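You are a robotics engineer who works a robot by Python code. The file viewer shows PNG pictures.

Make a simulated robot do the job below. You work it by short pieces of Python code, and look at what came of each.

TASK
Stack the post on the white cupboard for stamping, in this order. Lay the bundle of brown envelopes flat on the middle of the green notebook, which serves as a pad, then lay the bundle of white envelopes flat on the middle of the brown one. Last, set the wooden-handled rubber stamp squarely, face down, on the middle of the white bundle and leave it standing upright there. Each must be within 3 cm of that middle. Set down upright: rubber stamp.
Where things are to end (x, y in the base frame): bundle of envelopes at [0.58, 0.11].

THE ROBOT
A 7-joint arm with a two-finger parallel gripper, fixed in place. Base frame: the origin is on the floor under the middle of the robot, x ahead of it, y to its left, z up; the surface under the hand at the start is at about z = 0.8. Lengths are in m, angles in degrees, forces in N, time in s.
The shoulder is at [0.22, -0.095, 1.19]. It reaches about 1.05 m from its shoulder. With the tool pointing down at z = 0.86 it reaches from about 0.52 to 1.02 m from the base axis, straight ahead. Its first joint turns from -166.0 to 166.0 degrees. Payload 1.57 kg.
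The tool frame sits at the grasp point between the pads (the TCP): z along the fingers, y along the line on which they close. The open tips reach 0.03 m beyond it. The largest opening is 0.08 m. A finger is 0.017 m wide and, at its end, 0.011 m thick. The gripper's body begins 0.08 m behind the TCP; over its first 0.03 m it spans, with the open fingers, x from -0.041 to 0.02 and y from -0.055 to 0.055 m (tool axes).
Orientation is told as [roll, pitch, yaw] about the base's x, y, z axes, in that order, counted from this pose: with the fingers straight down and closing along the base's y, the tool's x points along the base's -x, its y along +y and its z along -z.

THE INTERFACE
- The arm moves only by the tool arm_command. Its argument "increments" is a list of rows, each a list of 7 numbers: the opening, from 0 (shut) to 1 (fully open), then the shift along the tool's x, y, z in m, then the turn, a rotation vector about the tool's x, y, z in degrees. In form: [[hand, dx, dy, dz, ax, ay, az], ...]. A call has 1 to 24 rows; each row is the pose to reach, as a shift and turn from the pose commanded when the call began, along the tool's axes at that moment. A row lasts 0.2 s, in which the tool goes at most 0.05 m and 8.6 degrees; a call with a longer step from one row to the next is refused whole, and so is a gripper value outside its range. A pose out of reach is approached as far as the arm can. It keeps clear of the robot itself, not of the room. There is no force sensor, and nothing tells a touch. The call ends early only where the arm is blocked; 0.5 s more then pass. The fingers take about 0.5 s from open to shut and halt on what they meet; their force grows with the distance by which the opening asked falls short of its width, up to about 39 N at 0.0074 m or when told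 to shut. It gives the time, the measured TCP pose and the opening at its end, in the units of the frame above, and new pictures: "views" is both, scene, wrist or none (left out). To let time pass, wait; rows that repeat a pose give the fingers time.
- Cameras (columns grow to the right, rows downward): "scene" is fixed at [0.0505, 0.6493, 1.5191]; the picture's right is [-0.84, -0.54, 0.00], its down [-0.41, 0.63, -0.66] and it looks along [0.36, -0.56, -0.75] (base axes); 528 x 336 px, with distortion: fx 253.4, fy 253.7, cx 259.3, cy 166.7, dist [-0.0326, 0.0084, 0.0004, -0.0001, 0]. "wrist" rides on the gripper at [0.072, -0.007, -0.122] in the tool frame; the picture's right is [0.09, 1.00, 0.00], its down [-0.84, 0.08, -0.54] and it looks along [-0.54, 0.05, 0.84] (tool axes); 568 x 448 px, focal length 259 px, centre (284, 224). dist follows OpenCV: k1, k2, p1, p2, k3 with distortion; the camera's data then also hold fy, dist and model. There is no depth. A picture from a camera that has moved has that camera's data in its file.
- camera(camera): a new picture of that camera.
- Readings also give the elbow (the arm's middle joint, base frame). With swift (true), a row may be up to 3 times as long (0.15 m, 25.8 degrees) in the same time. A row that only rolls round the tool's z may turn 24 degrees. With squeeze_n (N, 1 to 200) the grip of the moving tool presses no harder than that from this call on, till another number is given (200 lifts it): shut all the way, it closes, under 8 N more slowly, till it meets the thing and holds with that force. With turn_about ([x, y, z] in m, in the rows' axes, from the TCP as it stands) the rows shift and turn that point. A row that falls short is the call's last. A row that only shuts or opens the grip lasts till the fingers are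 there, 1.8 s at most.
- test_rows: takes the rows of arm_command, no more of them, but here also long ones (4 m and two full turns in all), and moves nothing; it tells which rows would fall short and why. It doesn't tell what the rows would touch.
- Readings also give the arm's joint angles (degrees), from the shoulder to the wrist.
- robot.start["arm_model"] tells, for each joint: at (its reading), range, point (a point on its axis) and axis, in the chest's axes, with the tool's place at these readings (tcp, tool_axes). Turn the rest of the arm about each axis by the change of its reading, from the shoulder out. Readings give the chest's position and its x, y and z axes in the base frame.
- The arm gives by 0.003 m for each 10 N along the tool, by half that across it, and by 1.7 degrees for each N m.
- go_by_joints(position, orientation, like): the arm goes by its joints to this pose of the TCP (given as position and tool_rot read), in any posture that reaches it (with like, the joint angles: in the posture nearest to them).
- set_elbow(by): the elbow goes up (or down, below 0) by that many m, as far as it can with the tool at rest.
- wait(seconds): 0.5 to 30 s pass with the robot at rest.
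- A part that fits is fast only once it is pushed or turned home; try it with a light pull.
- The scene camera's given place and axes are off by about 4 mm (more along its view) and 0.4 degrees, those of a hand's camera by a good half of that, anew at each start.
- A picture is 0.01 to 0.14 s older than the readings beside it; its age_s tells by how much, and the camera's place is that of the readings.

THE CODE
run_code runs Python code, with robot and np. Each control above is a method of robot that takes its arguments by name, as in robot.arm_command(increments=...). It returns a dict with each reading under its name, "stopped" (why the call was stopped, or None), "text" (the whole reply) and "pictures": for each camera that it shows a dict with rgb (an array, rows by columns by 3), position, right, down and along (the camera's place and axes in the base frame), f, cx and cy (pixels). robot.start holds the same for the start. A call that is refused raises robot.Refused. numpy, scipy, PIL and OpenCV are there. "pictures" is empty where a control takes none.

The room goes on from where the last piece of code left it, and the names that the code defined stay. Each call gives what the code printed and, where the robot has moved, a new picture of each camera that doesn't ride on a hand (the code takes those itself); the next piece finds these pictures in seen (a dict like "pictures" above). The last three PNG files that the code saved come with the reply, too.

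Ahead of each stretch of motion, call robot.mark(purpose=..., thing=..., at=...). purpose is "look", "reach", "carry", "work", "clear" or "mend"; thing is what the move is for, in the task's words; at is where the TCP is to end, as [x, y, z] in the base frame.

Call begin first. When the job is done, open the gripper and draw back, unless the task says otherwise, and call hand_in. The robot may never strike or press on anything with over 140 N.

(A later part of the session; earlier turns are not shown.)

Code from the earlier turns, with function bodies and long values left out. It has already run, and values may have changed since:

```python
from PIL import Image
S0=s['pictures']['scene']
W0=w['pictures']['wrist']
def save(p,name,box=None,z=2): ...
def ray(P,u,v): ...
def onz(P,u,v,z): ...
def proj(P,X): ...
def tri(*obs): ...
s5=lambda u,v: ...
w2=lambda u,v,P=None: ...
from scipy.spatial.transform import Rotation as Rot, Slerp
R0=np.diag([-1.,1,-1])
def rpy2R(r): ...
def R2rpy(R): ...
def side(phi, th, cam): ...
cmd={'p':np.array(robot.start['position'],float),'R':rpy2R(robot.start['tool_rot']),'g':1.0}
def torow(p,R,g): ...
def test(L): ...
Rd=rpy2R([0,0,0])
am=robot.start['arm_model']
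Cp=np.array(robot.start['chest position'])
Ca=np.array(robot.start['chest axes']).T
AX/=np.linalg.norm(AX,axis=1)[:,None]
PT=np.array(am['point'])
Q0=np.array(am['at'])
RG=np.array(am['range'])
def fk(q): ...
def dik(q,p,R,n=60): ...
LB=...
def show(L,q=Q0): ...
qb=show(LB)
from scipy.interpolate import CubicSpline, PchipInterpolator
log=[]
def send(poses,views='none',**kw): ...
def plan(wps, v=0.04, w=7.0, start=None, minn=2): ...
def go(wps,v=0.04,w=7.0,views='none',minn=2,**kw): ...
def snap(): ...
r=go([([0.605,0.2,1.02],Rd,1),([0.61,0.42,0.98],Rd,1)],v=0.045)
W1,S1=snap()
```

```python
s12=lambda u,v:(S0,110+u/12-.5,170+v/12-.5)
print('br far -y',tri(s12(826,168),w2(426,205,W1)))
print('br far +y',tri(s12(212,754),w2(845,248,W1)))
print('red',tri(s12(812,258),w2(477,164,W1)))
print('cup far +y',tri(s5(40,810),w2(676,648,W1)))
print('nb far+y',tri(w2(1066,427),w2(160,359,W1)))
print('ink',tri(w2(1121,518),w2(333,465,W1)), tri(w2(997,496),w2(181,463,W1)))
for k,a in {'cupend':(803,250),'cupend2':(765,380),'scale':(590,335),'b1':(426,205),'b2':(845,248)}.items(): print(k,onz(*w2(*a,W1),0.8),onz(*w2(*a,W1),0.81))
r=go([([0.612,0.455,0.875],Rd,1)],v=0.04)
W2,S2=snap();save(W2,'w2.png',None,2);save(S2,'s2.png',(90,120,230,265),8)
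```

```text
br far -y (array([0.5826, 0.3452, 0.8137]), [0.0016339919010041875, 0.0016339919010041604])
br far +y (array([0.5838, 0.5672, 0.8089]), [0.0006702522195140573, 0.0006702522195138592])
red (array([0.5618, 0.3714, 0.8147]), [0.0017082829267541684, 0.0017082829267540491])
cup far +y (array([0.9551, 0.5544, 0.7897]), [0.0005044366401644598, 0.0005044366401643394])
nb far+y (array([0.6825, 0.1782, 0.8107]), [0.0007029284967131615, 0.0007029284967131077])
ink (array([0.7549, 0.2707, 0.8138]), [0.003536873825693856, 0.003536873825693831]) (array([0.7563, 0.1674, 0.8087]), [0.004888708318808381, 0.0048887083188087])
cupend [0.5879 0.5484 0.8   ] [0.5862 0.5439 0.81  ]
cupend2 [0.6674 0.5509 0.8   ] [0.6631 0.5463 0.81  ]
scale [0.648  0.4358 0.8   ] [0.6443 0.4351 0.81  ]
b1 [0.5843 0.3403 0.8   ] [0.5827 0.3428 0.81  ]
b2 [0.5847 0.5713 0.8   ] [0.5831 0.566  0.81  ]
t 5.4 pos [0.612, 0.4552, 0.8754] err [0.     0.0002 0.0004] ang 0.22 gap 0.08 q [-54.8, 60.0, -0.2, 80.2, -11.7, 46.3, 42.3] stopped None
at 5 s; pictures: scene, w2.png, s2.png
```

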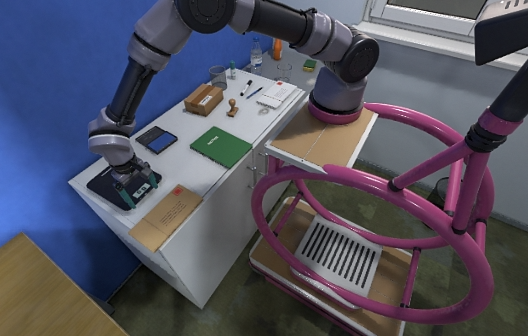

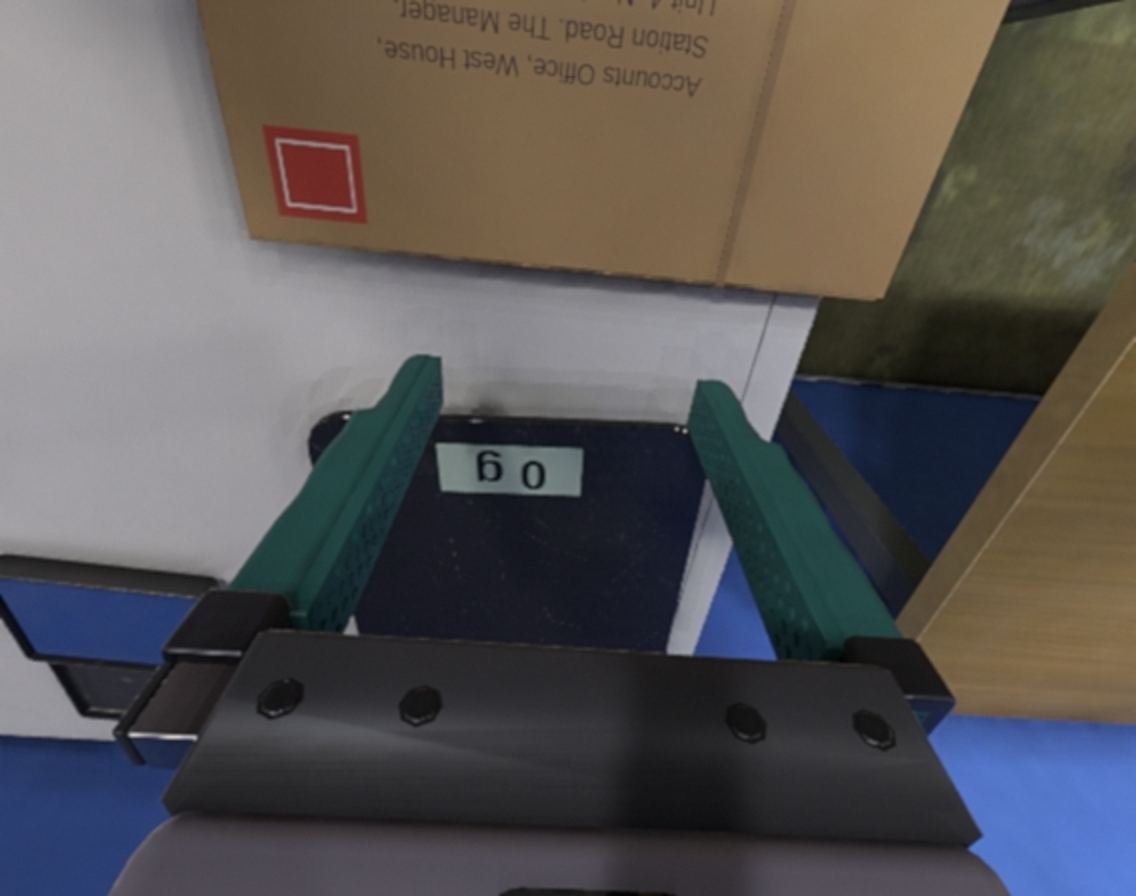

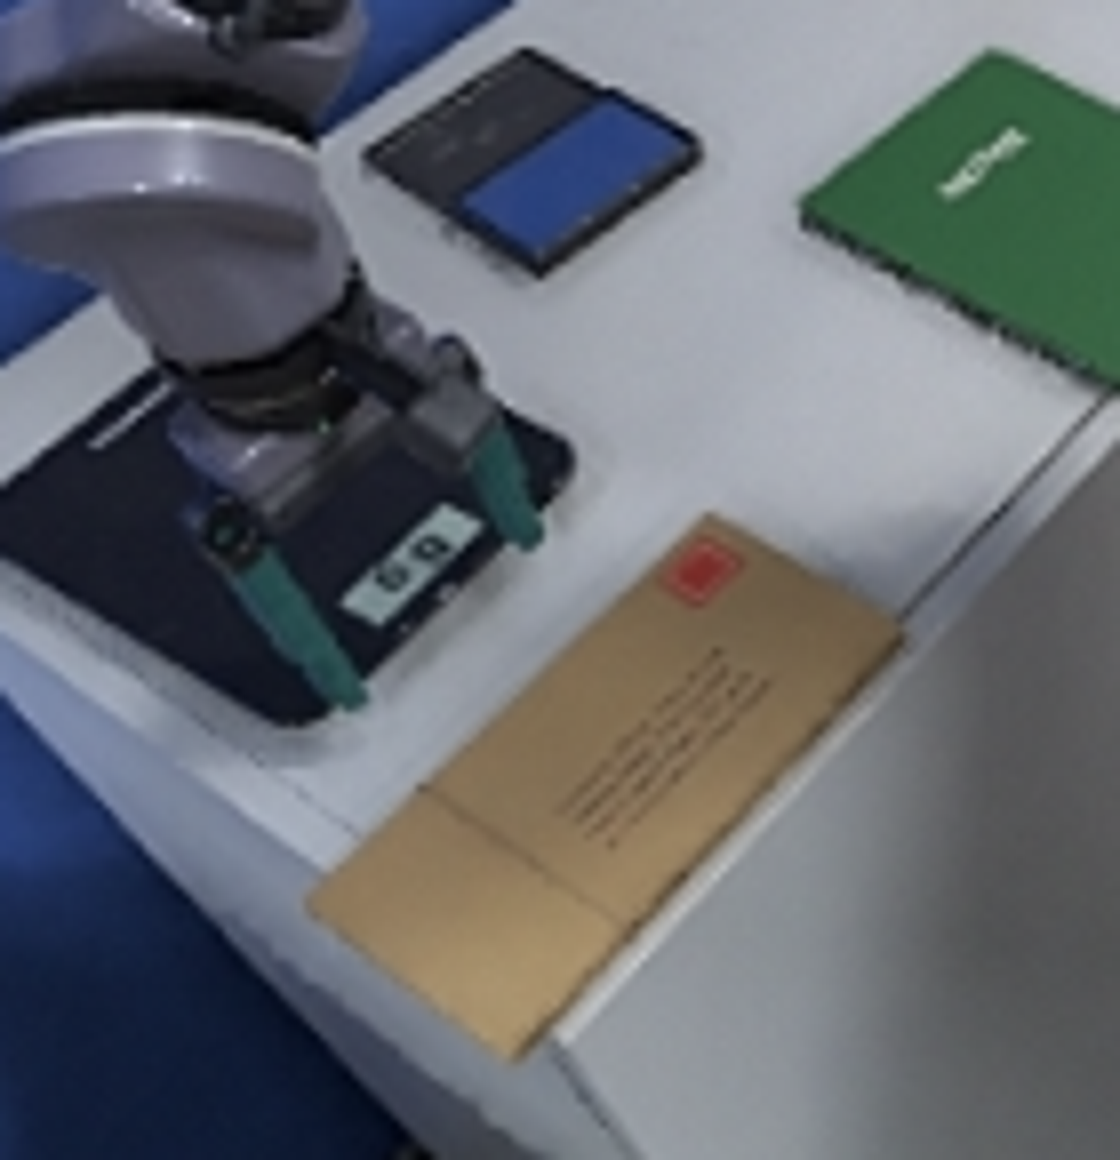

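```python
from scipy.ndimage import map_coordinates, gaussian_filter
def gray(P): return P['rgb'].astype(float).mean(2)
def ortho(P,x0,x1,y0,y1,z,res=0.0005,col=False):
    xs=np.arange(x1,x0,-res);ys=np.arange(y1,y0,-res);X,Y=np.meshgrid(xs,ys,indexing='ij')
    uv=proj(P,np.stack([X.ravel(),Y.ravel(),np.full(X.size,z)],1))
    if col: return np.stack([map_coordinates(P['rgb'][...,c].astype(float),[uv[:,1],uv[:,0]],order=1).reshape(X.shape) for c in range(3)],2).astype(np.uint8)
    return map_coordinates(gray(P),[uv[:,1],uv[:,0]],order=1).reshape(X.shape)
def sweep(A,B,box,zs):
    out=[]
    for z in zs:
        a,b=[ortho(P,*box,z) for P in (A,B)];a,b=[gaussian_filter(c,1.5)-gaussian_filter(c,8) for c in (a,b)]
        out.append((a*b).sum()/np.sqrt((a*a).sum()*(b*b).sum()))
    i=int(np.argmax(out));return round(zs[i],4),round(out[i],3)
zs=np.arange(0.78,0.84,0.0005)
print('red',sweep(W1,W2,(0.545,0.579,0.352,0.39),zs),'text',sweep(W1,W2,(0.515,0.545,0.39,0.5),zs),'seam',sweep(W1,W2,(0.595,0.635,0.52,0.56),zs),'scale',sweep(W1,W2,(0.655,0.69,0.40,0.47),zs))
print(tri(w2(426,205,W1),w2(250,238,W2)),tri(w2(845,248,W1),w2(884,298,W2)))
def tcp_pose(r): return np.array(r['position']),rpy2R(r['tool_rot'])
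p,R=tcp_pose(r)
pts=[p+R@np.array([sx*0.0085,sy*0.04,0.03]) for sx in(1,-1) for sy in (1,-1)]
print((proj(W2,pts)+.5)*2)
print((proj(S2,pts)+.5-[90,120])*8)
save(W2,'w2.png',(170,160,400,240),6)
Image.fromarray(np.hstack([ortho(P,0.44,0.68,0.32,0.6,0.80,col=True) for P in (W1,W2,S0)])).save('o.png')
```

```text
red (np.float64(0.8095), np.float64(0.57)) text (np.float64(0.806), np.float64(0.497)) seam (np.float64(0.81), np.float64(0.879)) scale (np.float64(0.813), np.float64(0.979))
(array([0.5826, 0.3424, 0.8089]), [0.000280921733283475, 0.0002809217332835906]) (array([0.5826, 0.5669, 0.8094]), [0.0008094351170166071, 0.0008094351170166857])
[[695.2896 376.5735]
 [443.7857 354.9779]
 [684.017  422.3889]
 [445.7726 403.0255]]
[[384.2621 692.6208]
 [538.5016 553.8193]
 [355.8679 672.7413]
 [510.3598 536.0007]]
at 5 s; pictures: w2.png, o.png
```

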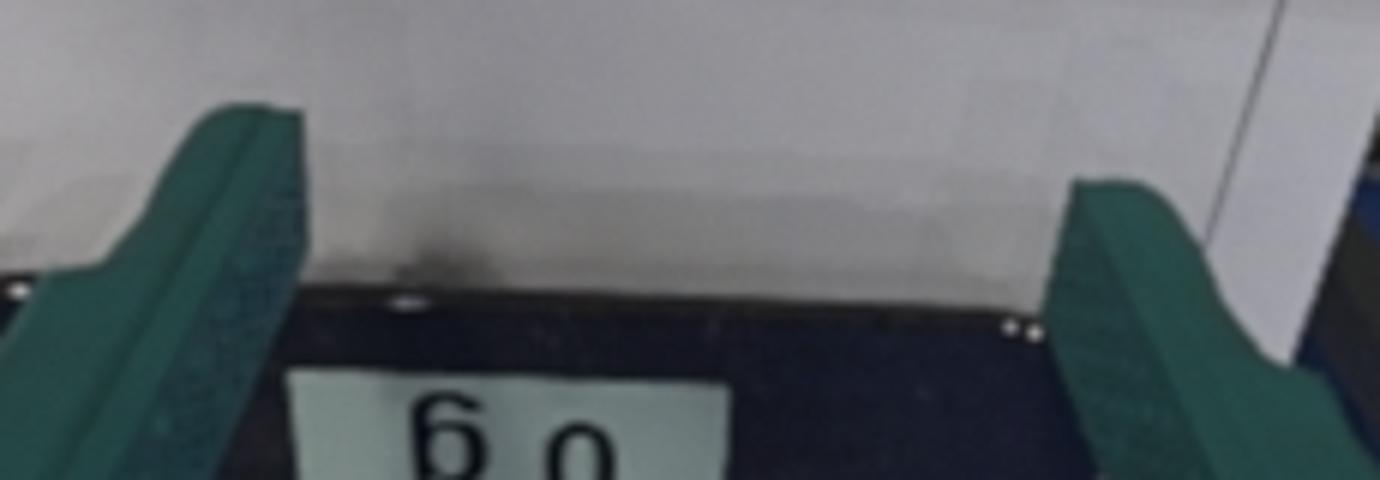

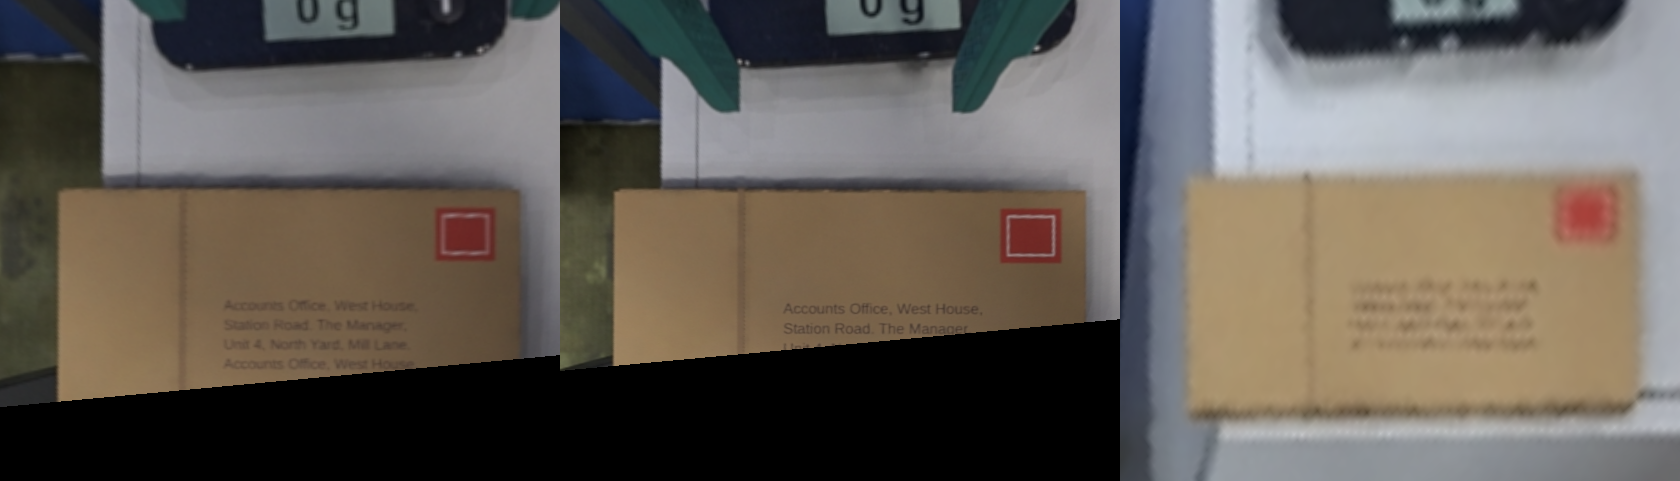

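```python
im=np.hstack([ortho(P,0.42,0.74,-0.47,0.22,0.80,res=0.001,col=True) for P in (W0,S1)])
Image.fromarray(im).save('o.png')
for P,ys in ((W0,(-0.3,-0.2,-0.1,-0.02)),(S1,(-0.1,0.25,0.3))):
  for y in ys:
    xs=np.arange(0.44,0.50,0.002);uv=proj(P,np.stack([xs,np.full(len(xs),y),np.full(len(xs),0.8)],1))
    print(y,map_coordinates(gray(P),[uv[:,1],uv[:,0]],order=1).round().astype(int))
print(xs)
```

```text
-0.3 [  0   0   0   0   0   0   0   0   0   0   0   0   0   0   0   0   0   0
   0   0   0  84 169 182 182 183 183 183 183 184]
-0.2 [  0   0   0   0   0   0   0   0   0   0   0   0   0   0   0   0 192 190
 190 192 170  66 174 193 192 191 190 189 188 188]
-0.1 [  0   0   0   0   0   0   0   0   0   0   0  43 116 157 159 157 156 157
 155 154 142  65 136 152 151 149 150 150 149 149]
-0.02 [ 0  0  0  0  0  0  0  0 38 56 51 51 60 72 75 75 75 75 75 75 67 54 72 78
 78 78 78 78 78 77]
-0.1 [ 89  91  96 101 104 106 106 105 105 105 103 102 104 111 139 172 192 199
 203 202 202 194 174 153 149 157 177 193 201 200]
0.25 [ 95  94  93  93  94  93  92  92  91  90  90  93 110 129 136 138 137 135
 135 131 123 108 102 118 143 162 162 161 160 161]
0.3 [ 87  87  87  87  88  88  88  87  87  86  87  90  97 104 107 106 106 106
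 108 106  97  81  72  92 115 124 123 122 121 122]
[0.44  0.442 0.444 0.446 0.448 0.45  0.452 0.454 0.456 0.458 0.46  0.462
 0.464 0.466 0.468 0.47  0.472 0.474 0.476 0.478 0.48  0.482 0.484 0.486
 0.488 0.49  0.492 0.494 0.496 0.498]
at 5 s; pictures: o.png
```

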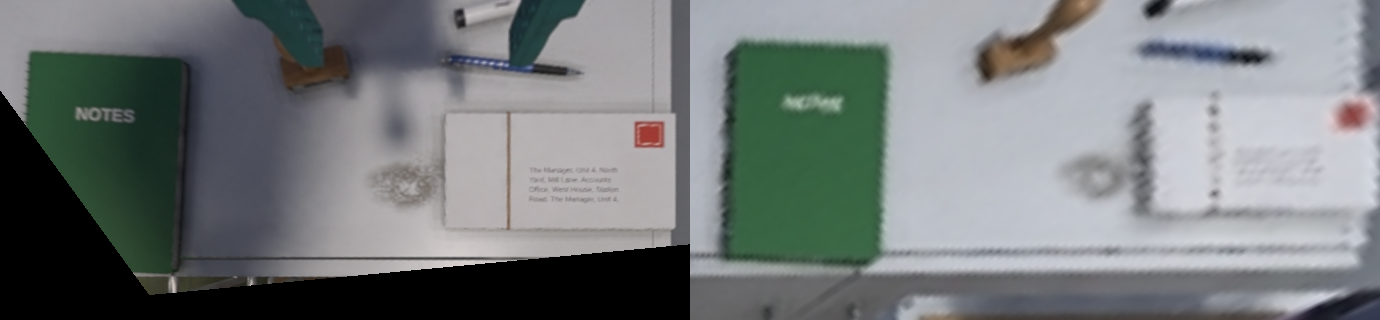

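```python
robot.mark(purpose='work',thing='bundle of brown envelopes',at=[0.5585,0.455,0.832])
ps=plan([([0.604,0.455,0.842],Rd,1),([0.599,0.455,0.832],Rd,1)],v=0.02)
ps+=plan([([0.5585,0.455,0.832],Rd,1)],v=0.009,start=ps[-1])
r=send(ps)
W3,S3=snap();save(W3,'w3.png',None,2);save(S3,'s3.png',(90,120,230,265),8)
```

```text
t 7.9 pos [0.5579, 0.4548, 0.8331] err [-0.0006 -0.0002  0.0011] ang 0.1 gap 0.08 q [-58.7, 61.6, -0.5, 85.6, -9.0, 38.0, 48.1] stopped None
at 8 s; pictures: scene, w3.png, s3.png
```

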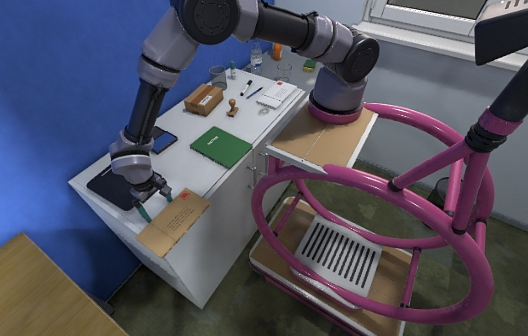

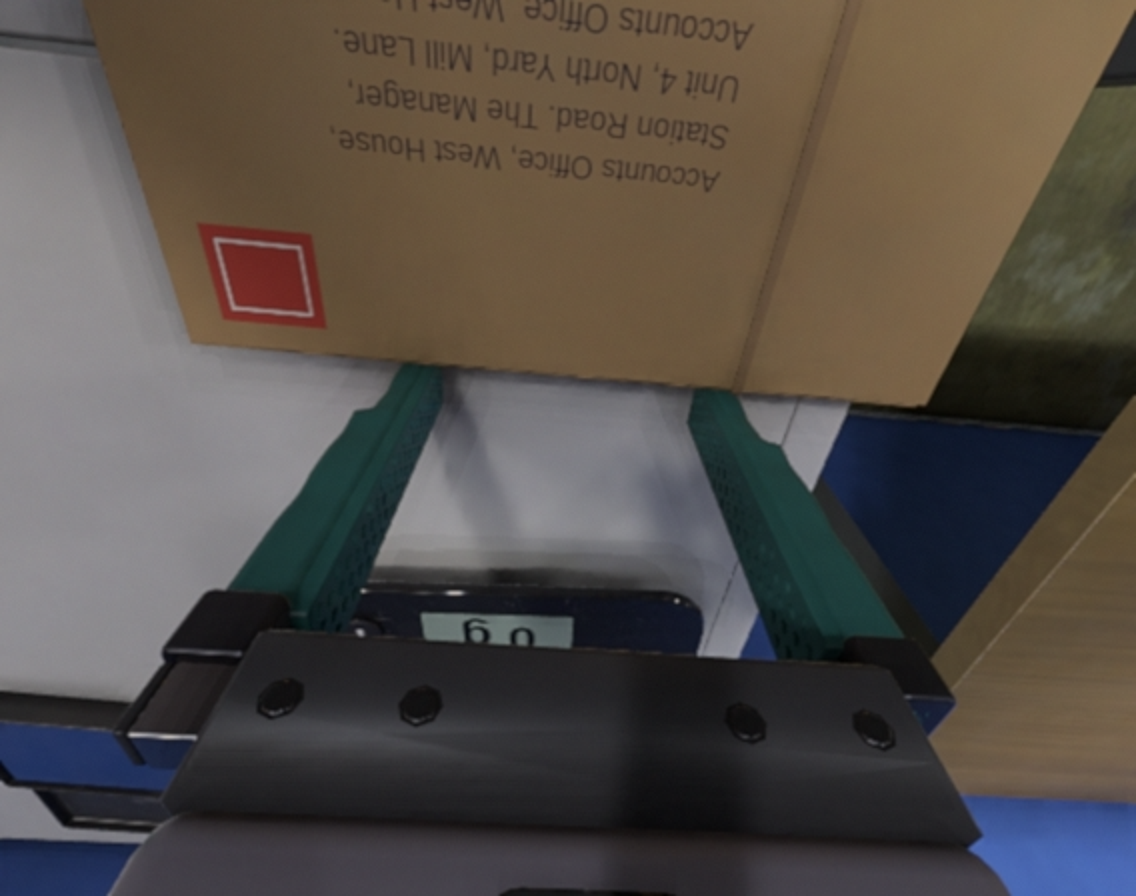

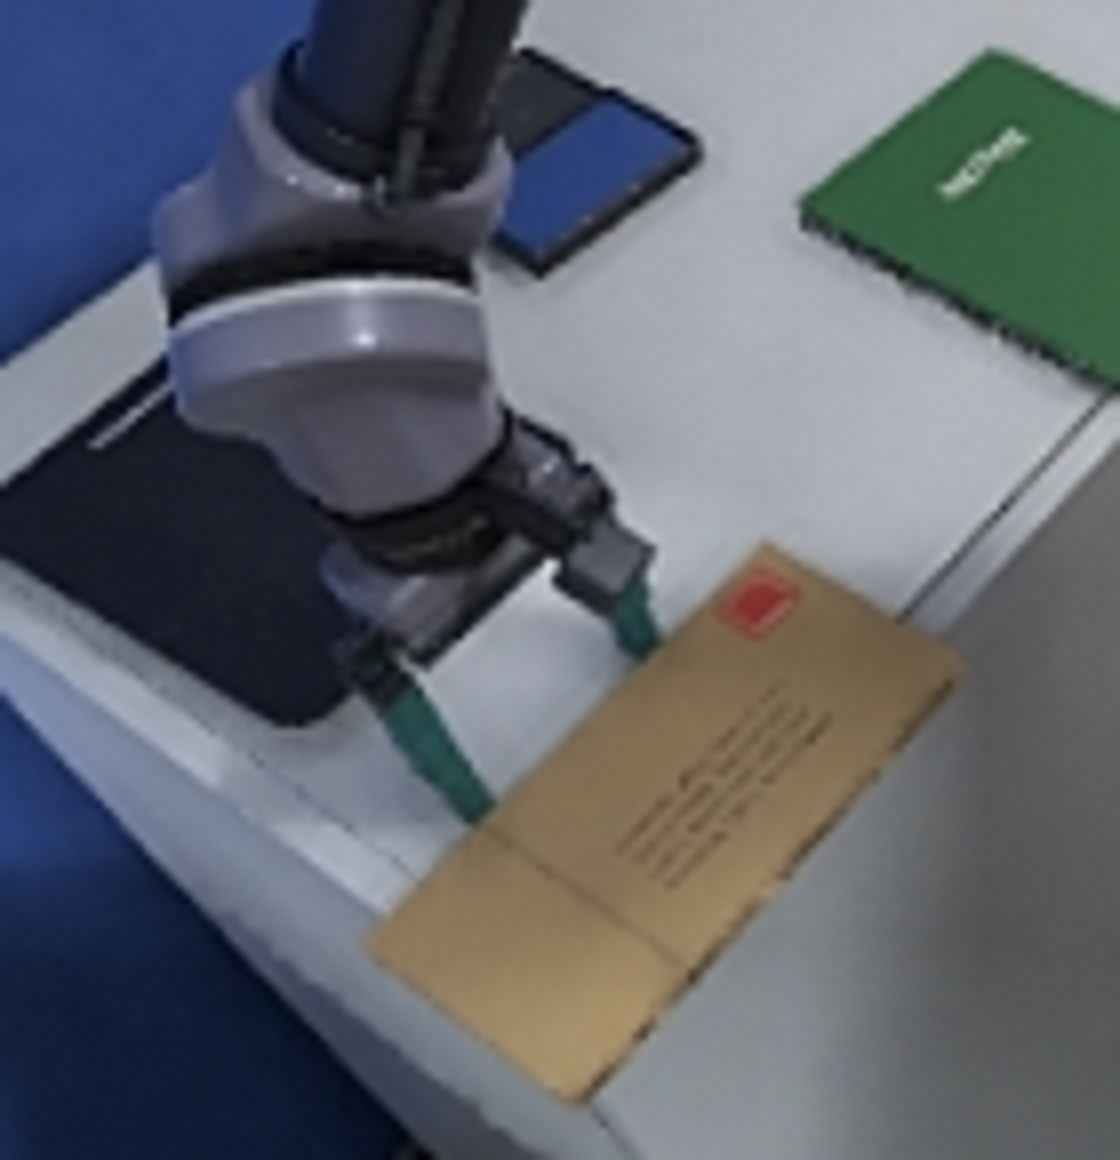

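```python
for a in [(192,343),(926,405)]: print(onz(*w2(*a,W3),0.809))
s8=lambda u,v,P:(P,90+u/8-.5,120+v/8-.5)
for a in [(764,538),(968,662),(580,1100),(364,940)]: print('sc',onz(*s8(*a,S3),0.809))
def hull(g):
    h=g*0.04;P=[]
    for s in (1,-1):
        for z,t in ((0.03,0.011),(0,0.013),(-0.04,0.018),(-0.08,0.018)):
            for x in (-0.0085,0.0085):
                P+=[[x,s*h,z],[x,s*(h+t),z]]
    for z in (-0.08,-0.11,-0.14):
        for x in (-0.041,0.02):
            for y in (-0.058,0.058): P.append([x,y,z])
    for x in (0.05,0.10):
        for y in (-0.035,0.025):
            for z in (-0.105,-0.155): P.append([x,y,z])
    for z,rr in ((-0.16,0.045),(-0.22,0.06),(-0.27,0.06)):
        for a in np.arange(0,6.28,0.785): P.append([rr*np.cos(a),rr*np.sin(a),z])
    return np.array(P)
def boxd(P,b):
    lo,hi=np.array(b[0::2]),np.array(b[1::2]);d=np.maximum(lo-P,P-hi)
    return (np.linalg.norm(np.maximum(d,0),axis=1)+np.minimum(d.max(1),0)).min()
OB={'cup':(0.464,0.95,-0.45,0.55,0,0.80),'scale':(0.64,0.87,0.35,0.53,0.8,0.82),'brown':(0.436,0.55,0.34,0.57,0.8,0.81),'nb':(0.468,0.685,0.033,0.19,0.8,0.812),'stamp':(0.645,0.70,-0.135,-0.05,0.8,0.885),'white':(0.51,0.628,-0.445,-0.22,0.8,0.818),'box':(0.76,0.9,-0.2,0.0,0.8,0.87),'glass':(0.6,0.685,-0.575,-0.49,0.76,0.86),'gray':(0.3,0.97,-1.0,-0.46,0.7,0.775),'wood':(0.2,1.0,0.7,1.3,0.6,0.78)}
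def clear(ps,names=None):
    for i,(p,R,g) in enumerate(ps):
        H=p+hull(g)@R.T;d={k:boxd(H,b) for k,b in OB.items() if not names or k in names};k=sorted(d,key=d.get)[:2]
        print(i,np.round(p,3),round(g,2),[(a,round(float(d[a]),3)) for a in k])
def testps(ps):
    idx=np.unique(np.linspace(0,len(ps)-1,min(24,len(ps))).round().astype(int))
    print(robot.test_rows(increments=[torow(*ps[i]) for i in idx])['text'])
Rp=side(0,0,-1)
def sl(A,B,a): return Slerp([0,1],Rot.from_matrix([A,B]))(a).as_matrix()
wps=[([0.563,0.455,0.85],Rd,1),([0.53,0.455,0.885],sl(Rd,Rp,0.2),0.9),([0.43,0.455,0.88],sl(Rd,Rp,0.6),0.6),([0.385,0.455,0.84],sl(Rd,Rp,0.85),0.5),([0.385,0.455,0.807],Rp,0.5)]
ps=plan(wps,v=0.04,w=7.5);clear(ps);testps(ps)
```

```text
[0.5515 0.342  0.809 ]
[0.5511 0.5675 0.809 ]
sc [0.5564 0.3426 0.809 ]
sc [0.4397 0.3438 0.809 ]
sc [0.4366 0.563  0.809 ]
sc [0.5516 0.5645 0.809 ]
0 [0.563 0.455 0.852] 1.0 [('brown', 0.013), ('cup', 0.022)]
1 [0.557 0.455 0.869] 0.98 [('brown', 0.024), ('cup', 0.034)]
2 [0.545 0.455 0.88 ] 0.95 [('brown', 0.031), ('cup', 0.041)]
3 [0.532 0.455 0.885] 0.91 [('brown', 0.033), ('cup', 0.043)]
4 [0.52  0.455 0.885] 0.87 [('brown', 0.03), ('cup', 0.04)]
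5 [0.505 0.455 0.885] 0.82 [('brown', 0.028), ('cup', 0.038)]
6 [0.489 0.455 0.884] 0.77 [('brown', 0.026), ('cup', 0.036)]
7 [0.472 0.455 0.883] 0.72 [('brown', 0.025), ('cup', 0.035)]
8 [0.456 0.455 0.882] 0.67 [('brown', 0.024), ('cup', 0.035)]
9 [0.441 0.455 0.881] 0.63 [('brown', 0.024), ('cup', 0.039)]
10 [0.427 0.455 0.88 ] 0.59 [('brown', 0.024), ('cup', 0.044)]
11 [0.413 0.455 0.874] 0.56 [('brown', 0.022), ('cup', 0.047)]
12 [0.399 0.455 0.863] 0.53 [('brown', 0.022), ('cup', 0.05)]
13 [0.389 0.455 0.851] 0.51 [('brown', 0.024), ('cup', 0.054)]
14 [0.385 0.455 0.839] 0.5 [('brown', 0.024), ('cup', 0.053)]
15 [0.385 0.455 0.827] 0.5 [('brown', 0.022), ('cup', 0.051)]
16 [0.385 0.455 0.813] 0.5 [('brown', 0.023), ('cup', 0.049)]
17 [0.385 0.455 0.807] 0.5 [('brown', 0.025), ('cup', 0.049)]
every row is in reach
at 8 s; pictures: scene
```

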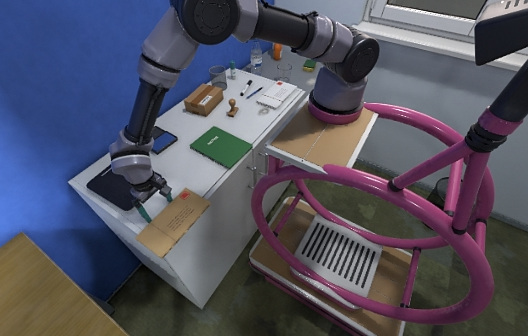

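```python
robot.mark(purpose='reach',thing='bundle of brown envelopes',at=[0.431,0.455,0.807])
r=send(ps)
W4,S4=snap();save(W4,'w4.png',None,2);save(S4,'s4.png',(110,150,290,336),6)
```

```text
t 12.0 pos [0.3838, 0.4549, 0.808] err [-0.0012 -0.0001  0.001 ] ang 0.2 gap 0.0399 q [-123.3, 95.3, -36.7, 82.5, -66.9, 73.4, 44.8] stopped None
at 12 s; pictures: scene, w4.png, s4.png
```

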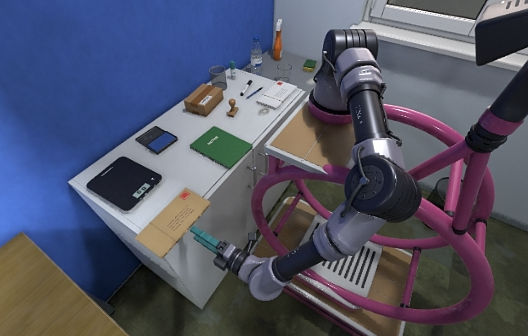

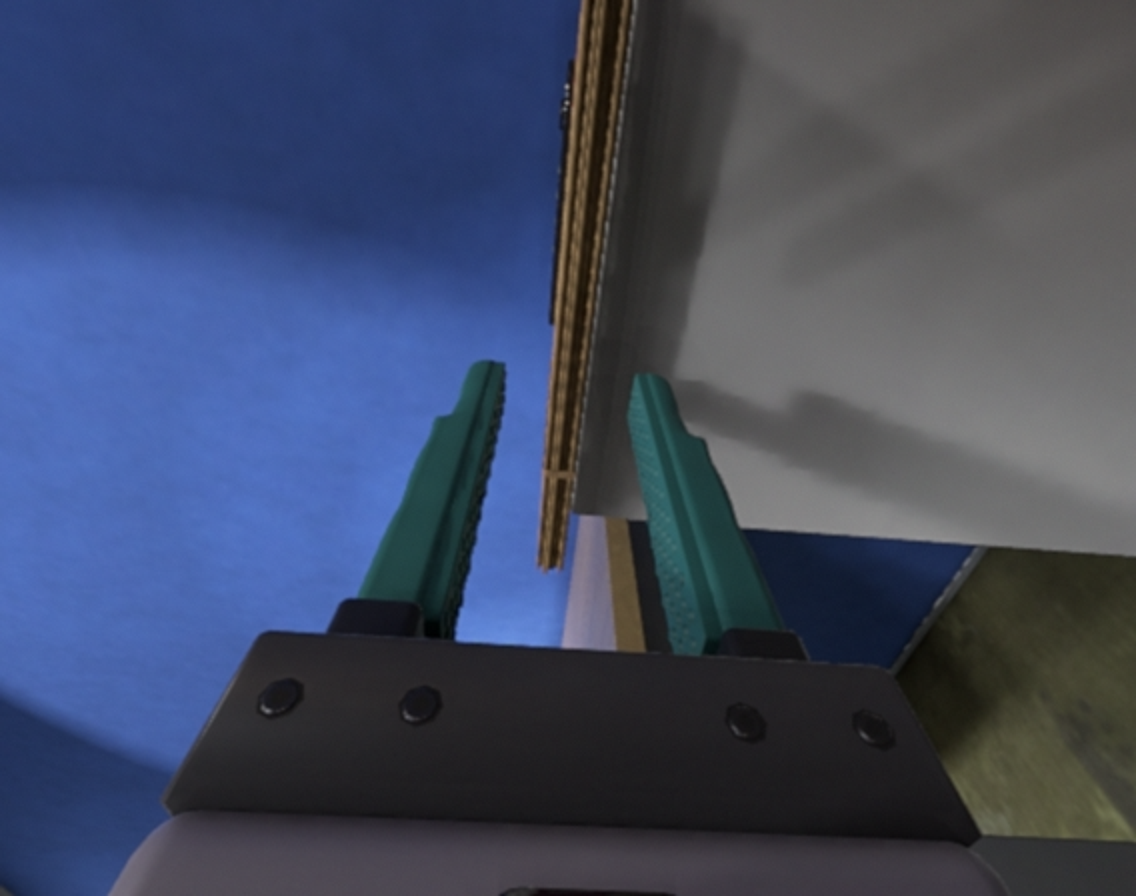

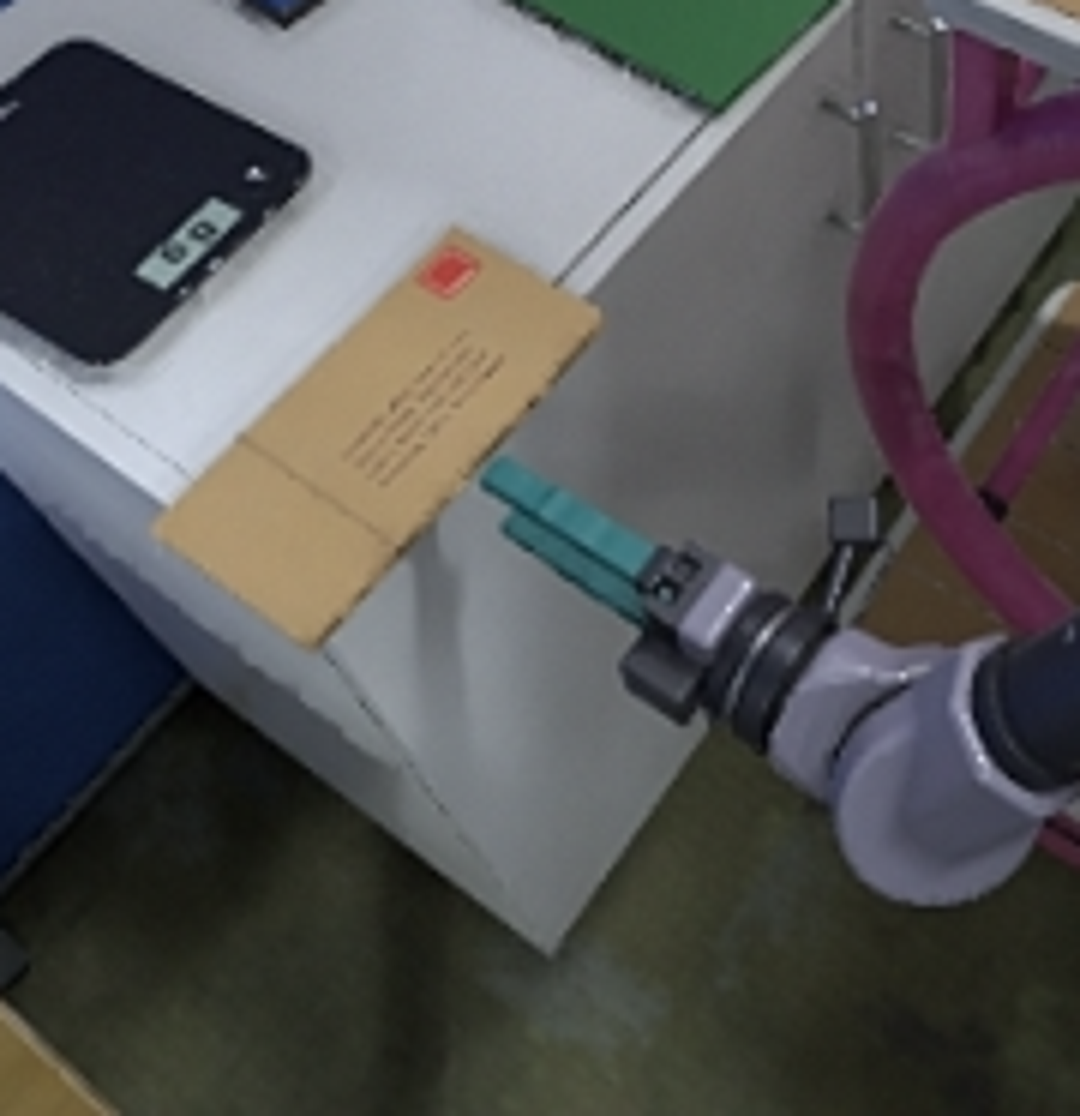

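```python
def onx(P,u,v,x):
    o,d=ray(P,u,v); return o+d*(x-o[0])/d[0]
def ony(P,u,v,y):
    o,d=ray(P,u,v); return o+d*(y-o[1])/d[1]
for a in [(538,568),(564,571),(543,473),(574,475),(550,370),(586,372),(565,190),(608,192),(580,5),(629,5)]: print(a,onx(*w2(*a,W4),0.4375))
print('door corner',onx(*w2(578,514,W4),0.464), ony(*w2(578,514,W4),0.549))
print('near +y corner',tri(w2(538,569,W4),s8(580,1100,S3)))
print('band', tri(w2(543,473,W4),(S4,110+397/6-.5,150+545/6-.5)))
save(W4,'w4.png',(230,130,350,300),7)
```

```text
(538, 568) [0.4375 0.5636 0.8128]
(564, 571) [0.4375 0.5644 0.8003]
(543, 473) [0.4375 0.5078 0.814 ]
(574, 475) [0.4375 0.5076 0.801 ]
(550, 370) [0.4375 0.4609 0.8145]
(586, 372) [0.4375 0.4605 0.8011]
(565, 190) [0.4375 0.4007 0.8142]
(608, 192) [0.4375 0.4001 0.801 ]
(580, 5) [0.4375 0.3571 0.8141]
(629, 5) [0.4375 0.3559 0.8014]
door corner [0.464  0.5507 0.7946] [0.462  0.549  0.7948]
near +y corner (array([0.4354, 0.563 , 0.8125]), [0.0007009566473721075, 0.0007009566473720545])
band (array([0.4367, 0.5064, 0.8143]), [0.0007298160978378908, 0.0007298160978378333])
at 12 s; pictures: w4.png
```

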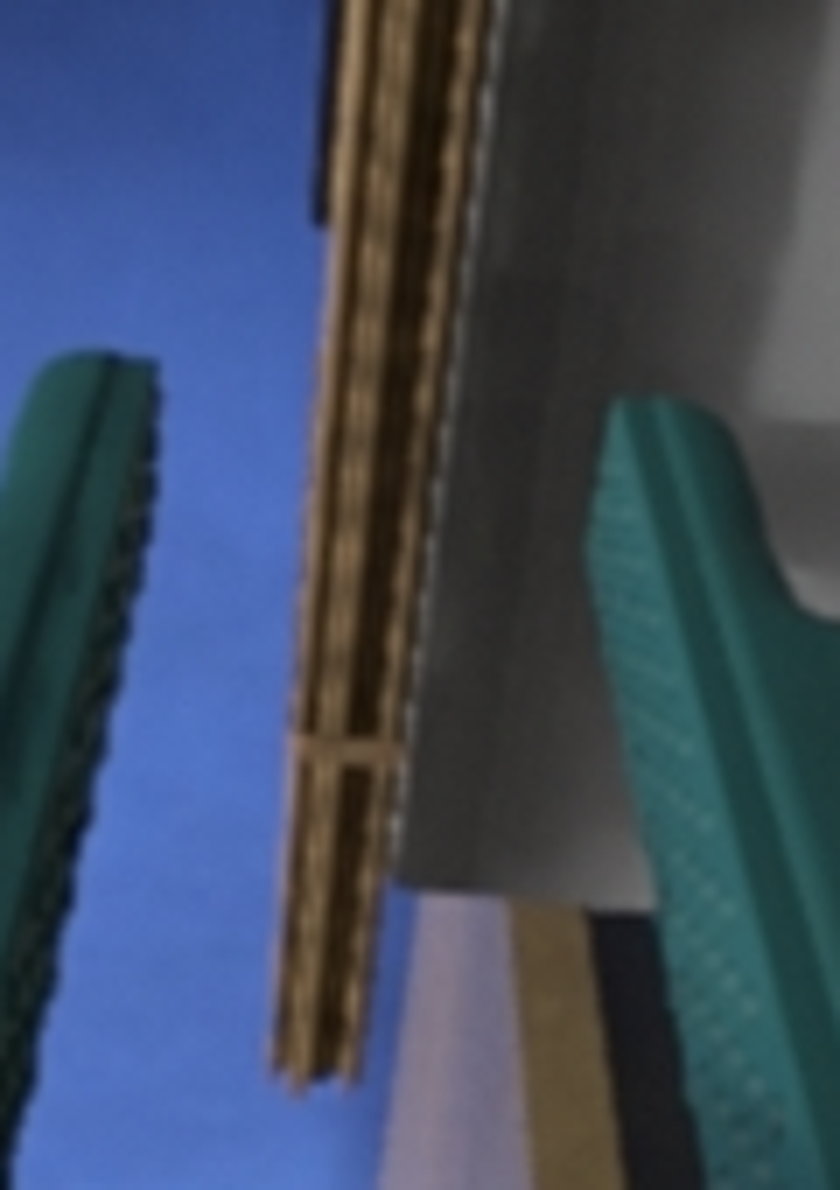

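```python
ps=plan([([0.430,0.455,0.807],Rp,0.5)],v=0.018)
ps+=[(ps[-1][0],Rp,0.5),(ps[-1][0],Rp,0.0)]
r=send(ps)
W5,S5=snap();save(W5,'w5.png',None,2);save(S5,'s5.png',(110,150,290,336),6)
```

```text
t 13.9 pos [0.4286, 0.4553, 0.8075] err [-0.0014  0.0003  0.0005] ang 0.22 gap 0.0131 q [-119.9, 95.9, -38.3, 83.1, -68.2, 69.3, 47.6] stopped None
at 14 s; pictures: scene, w5.png, s5.png
```

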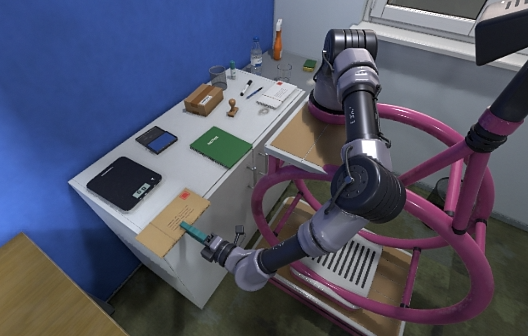

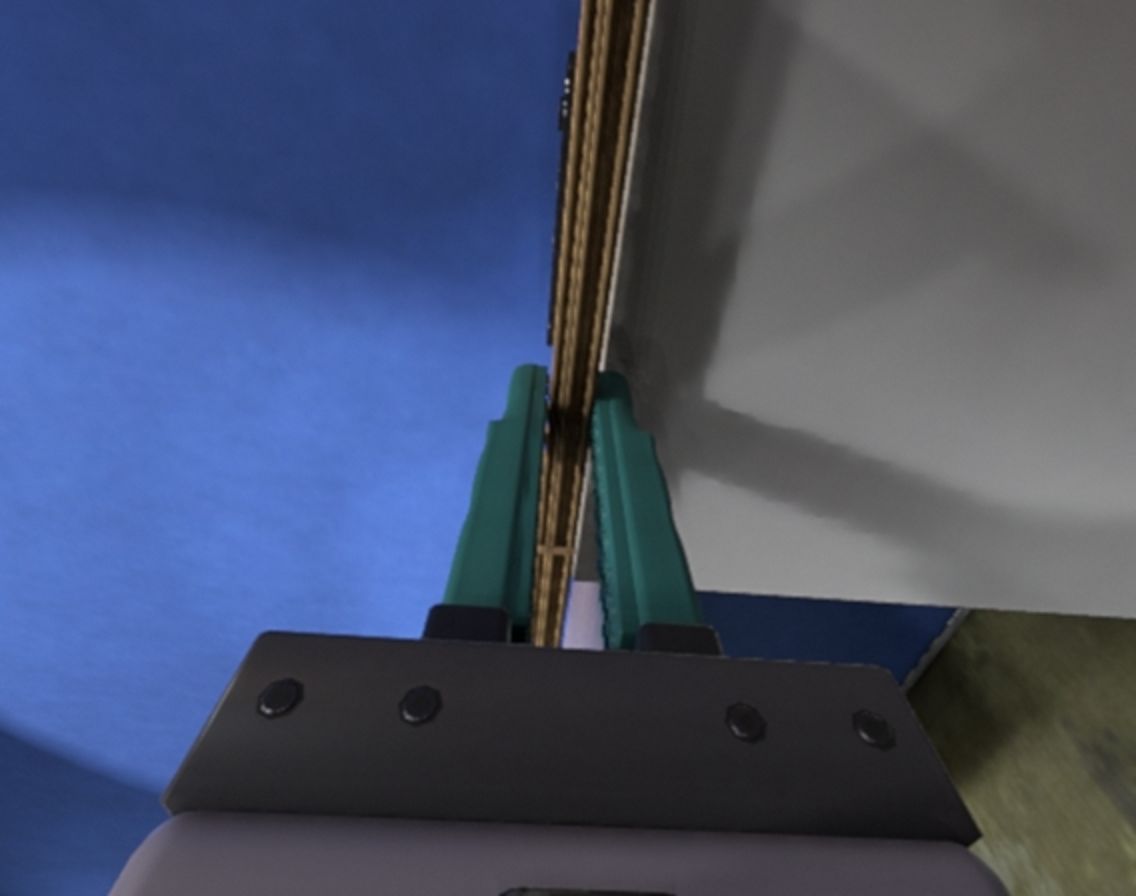

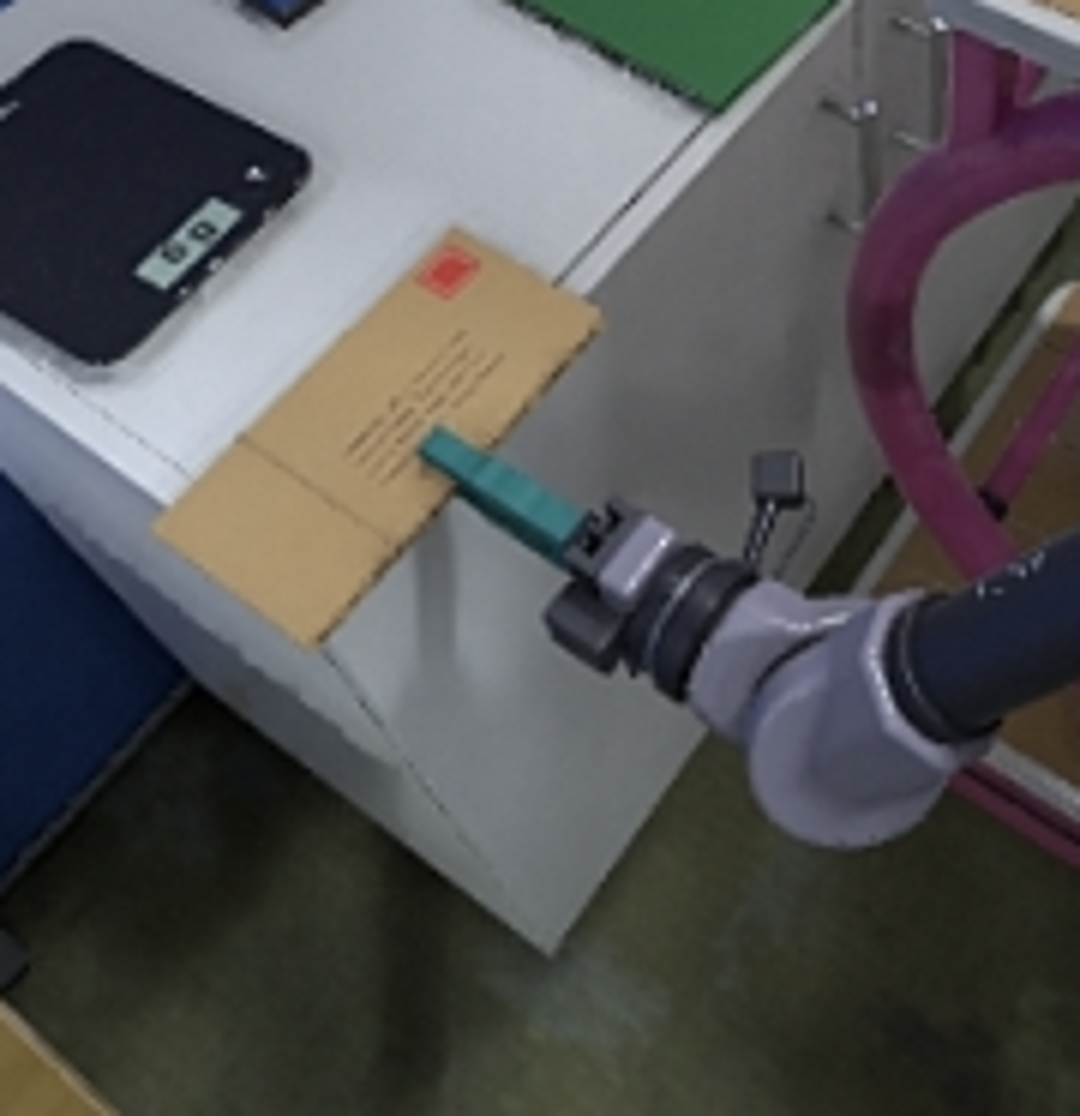

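```python
def hd(phi): return np.array([np.cos(np.radians(phi)),np.sin(np.radians(phi)),0])
ZU=np.array([0,0,1.])
def land_pose(F,phi,th,L,t,cam):
    # F: far bottom edge middle; L: far edge ahead of TCP; t thickness
    R=side(phi,th,cam);z=R[:,2];n=np.sin(np.radians(th))*hd(phi)+np.cos(np.radians(th))*ZU
    return F-L*z+t/2*n,R
def tip_pose(F,phi,s,h,th,gap,cam):
    R=side(phi,th,cam);z=R[:,2];n=np.sin(np.radians(th))*hd(phi)+np.cos(np.radians(th))*ZU
    return F+s*hd(phi)+h*ZU-0.03*z+gap/2*n,R,gap/0.08
def held_clear(ps,z0,z1,hl,t,names):
    B=np.array([[x,y,z] for x in np.linspace(-hl,hl,9) for y in(-t/2,t/2) for z in np.linspace(z0,z1,5)])
    print([ (lambda d:(min(d,key=d.get),round(float(min(d.values())),3)))({k:boxd(p+B@R.T,OB[k]) for k in names}) for p,R,g in ps])
phiB=-92;NBc=np.array([0.578,0.110,0.811]);FB=NBc+0.058*hd(phiB)
pl,Rl=land_pose(FB,phiB,22,0.122,0.014,-1);print(pl)
wps=[([0.430,0.455,0.845],side(0,0,-1),0),([0.455,0.42,0.90],side(-18,8,-1),0),([0.55,0.26,0.915],side(-65,18,-1),0),(pl+[0,0,0.025],Rl,0)]
ps=plan(wps,v=0.03,w=6.5)
names=[k for k in OB if k!='brown'];clear(ps,names);held_clear(ps,0.008,0.122,0.113,0.014,names)
rel=[tip_pose(FB,phiB,-0.097,0.012,50,0.04,-1),tip_pose(FB,phiB,-0.124,0.010,50,0.04,-1)]
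testps(ps+[(pl,Rl,0)]+rel)
```

```text
[0.5798 0.1625 0.8632]
0 [0.43  0.455 0.825] 0.0 [('cup', 0.014), ('scale', 0.18)]
1 [0.43  0.454 0.853] 0.0 [('cup', 0.041), ('scale', 0.181)]
2 [0.437 0.446 0.876] 0.0 [('cup', 0.063), ('scale', 0.178)]
3 [0.447 0.431 0.893] 0.0 [('cup', 0.079), ('scale', 0.173)]
4 [0.458 0.416 0.901] 0.0 [('cup', 0.086), ('scale', 0.167)]
5 [0.469 0.399 0.905] 0.0 [('cup', 0.083), ('scale', 0.158)]
6 [0.483 0.379 0.908] 0.0 [('cup', 0.075), ('scale', 0.148)]
7 [0.497 0.358 0.91 ] 0.0 [('cup', 0.073), ('scale', 0.138)]
8 [0.511 0.335 0.912] 0.0 [('cup', 0.076), ('scale', 0.131)]
9 [0.525 0.311 0.914] 0.0 [('cup', 0.079), ('nb', 0.126)]
10 [0.538 0.287 0.915] 0.0 [('cup', 0.082), ('nb', 0.109)]
11 [0.548 0.264 0.915] 0.0 [('cup', 0.084), ('nb', 0.096)]
12 [0.557 0.241 0.914] 0.0 [('cup', 0.084), ('nb', 0.085)]
13 [0.565 0.218 0.908] 0.0 [('nb', 0.076), ('cup', 0.081)]
14 [0.572 0.195 0.901] 0.0 [('nb', 0.068), ('cup', 0.075)]
15 [0.578 0.172 0.892] 0.0 [('nb', 0.059), ('cup', 0.067)]
16 [0.58  0.162 0.888] 0 [('nb', 0.055), ('cup', 0.064)]
[('cup', 0.018), ('cup', 0.044), ('cup', 0.061), ('scale', 0.073), ('scale', 0.065), ('scale', 0.06), ('scale', 0.059), ('scale', 0.059), ('scale', 0.061), ('nb', 0.061), ('nb', 0.06), ('nb', 0.059), ('nb', 0.055), ('nb', 0.048), ('nb', 0.039), ('nb', 0.028), ('nb', 0.024)]
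every row is in reach
at 14 s; pictures: scene
```

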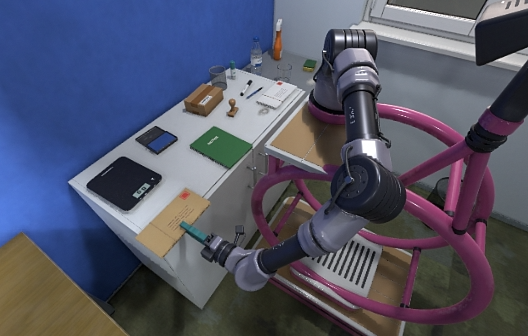

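```python
robot.mark(purpose='carry',thing='bundle of brown envelopes',at=pl.round(3).tolist())
r=send(ps[:2]);rest=ps[2:]
W6,S6=snap();save(W6,'w6.png',None,2);save(S6,'s6.png',(110,150,290,336),6)
```

```text
t 14.8 pos [0.4291, 0.4554, 0.8523] err [-0.0014  0.0011 -0.0003] ang 0.21 gap 0.0131 q [-120.3, 90.3, -39.1, 87.7, -68.0, 68.3, 45.9] stopped None
at 15 s; pictures: scene, w6.png, s6.png
```

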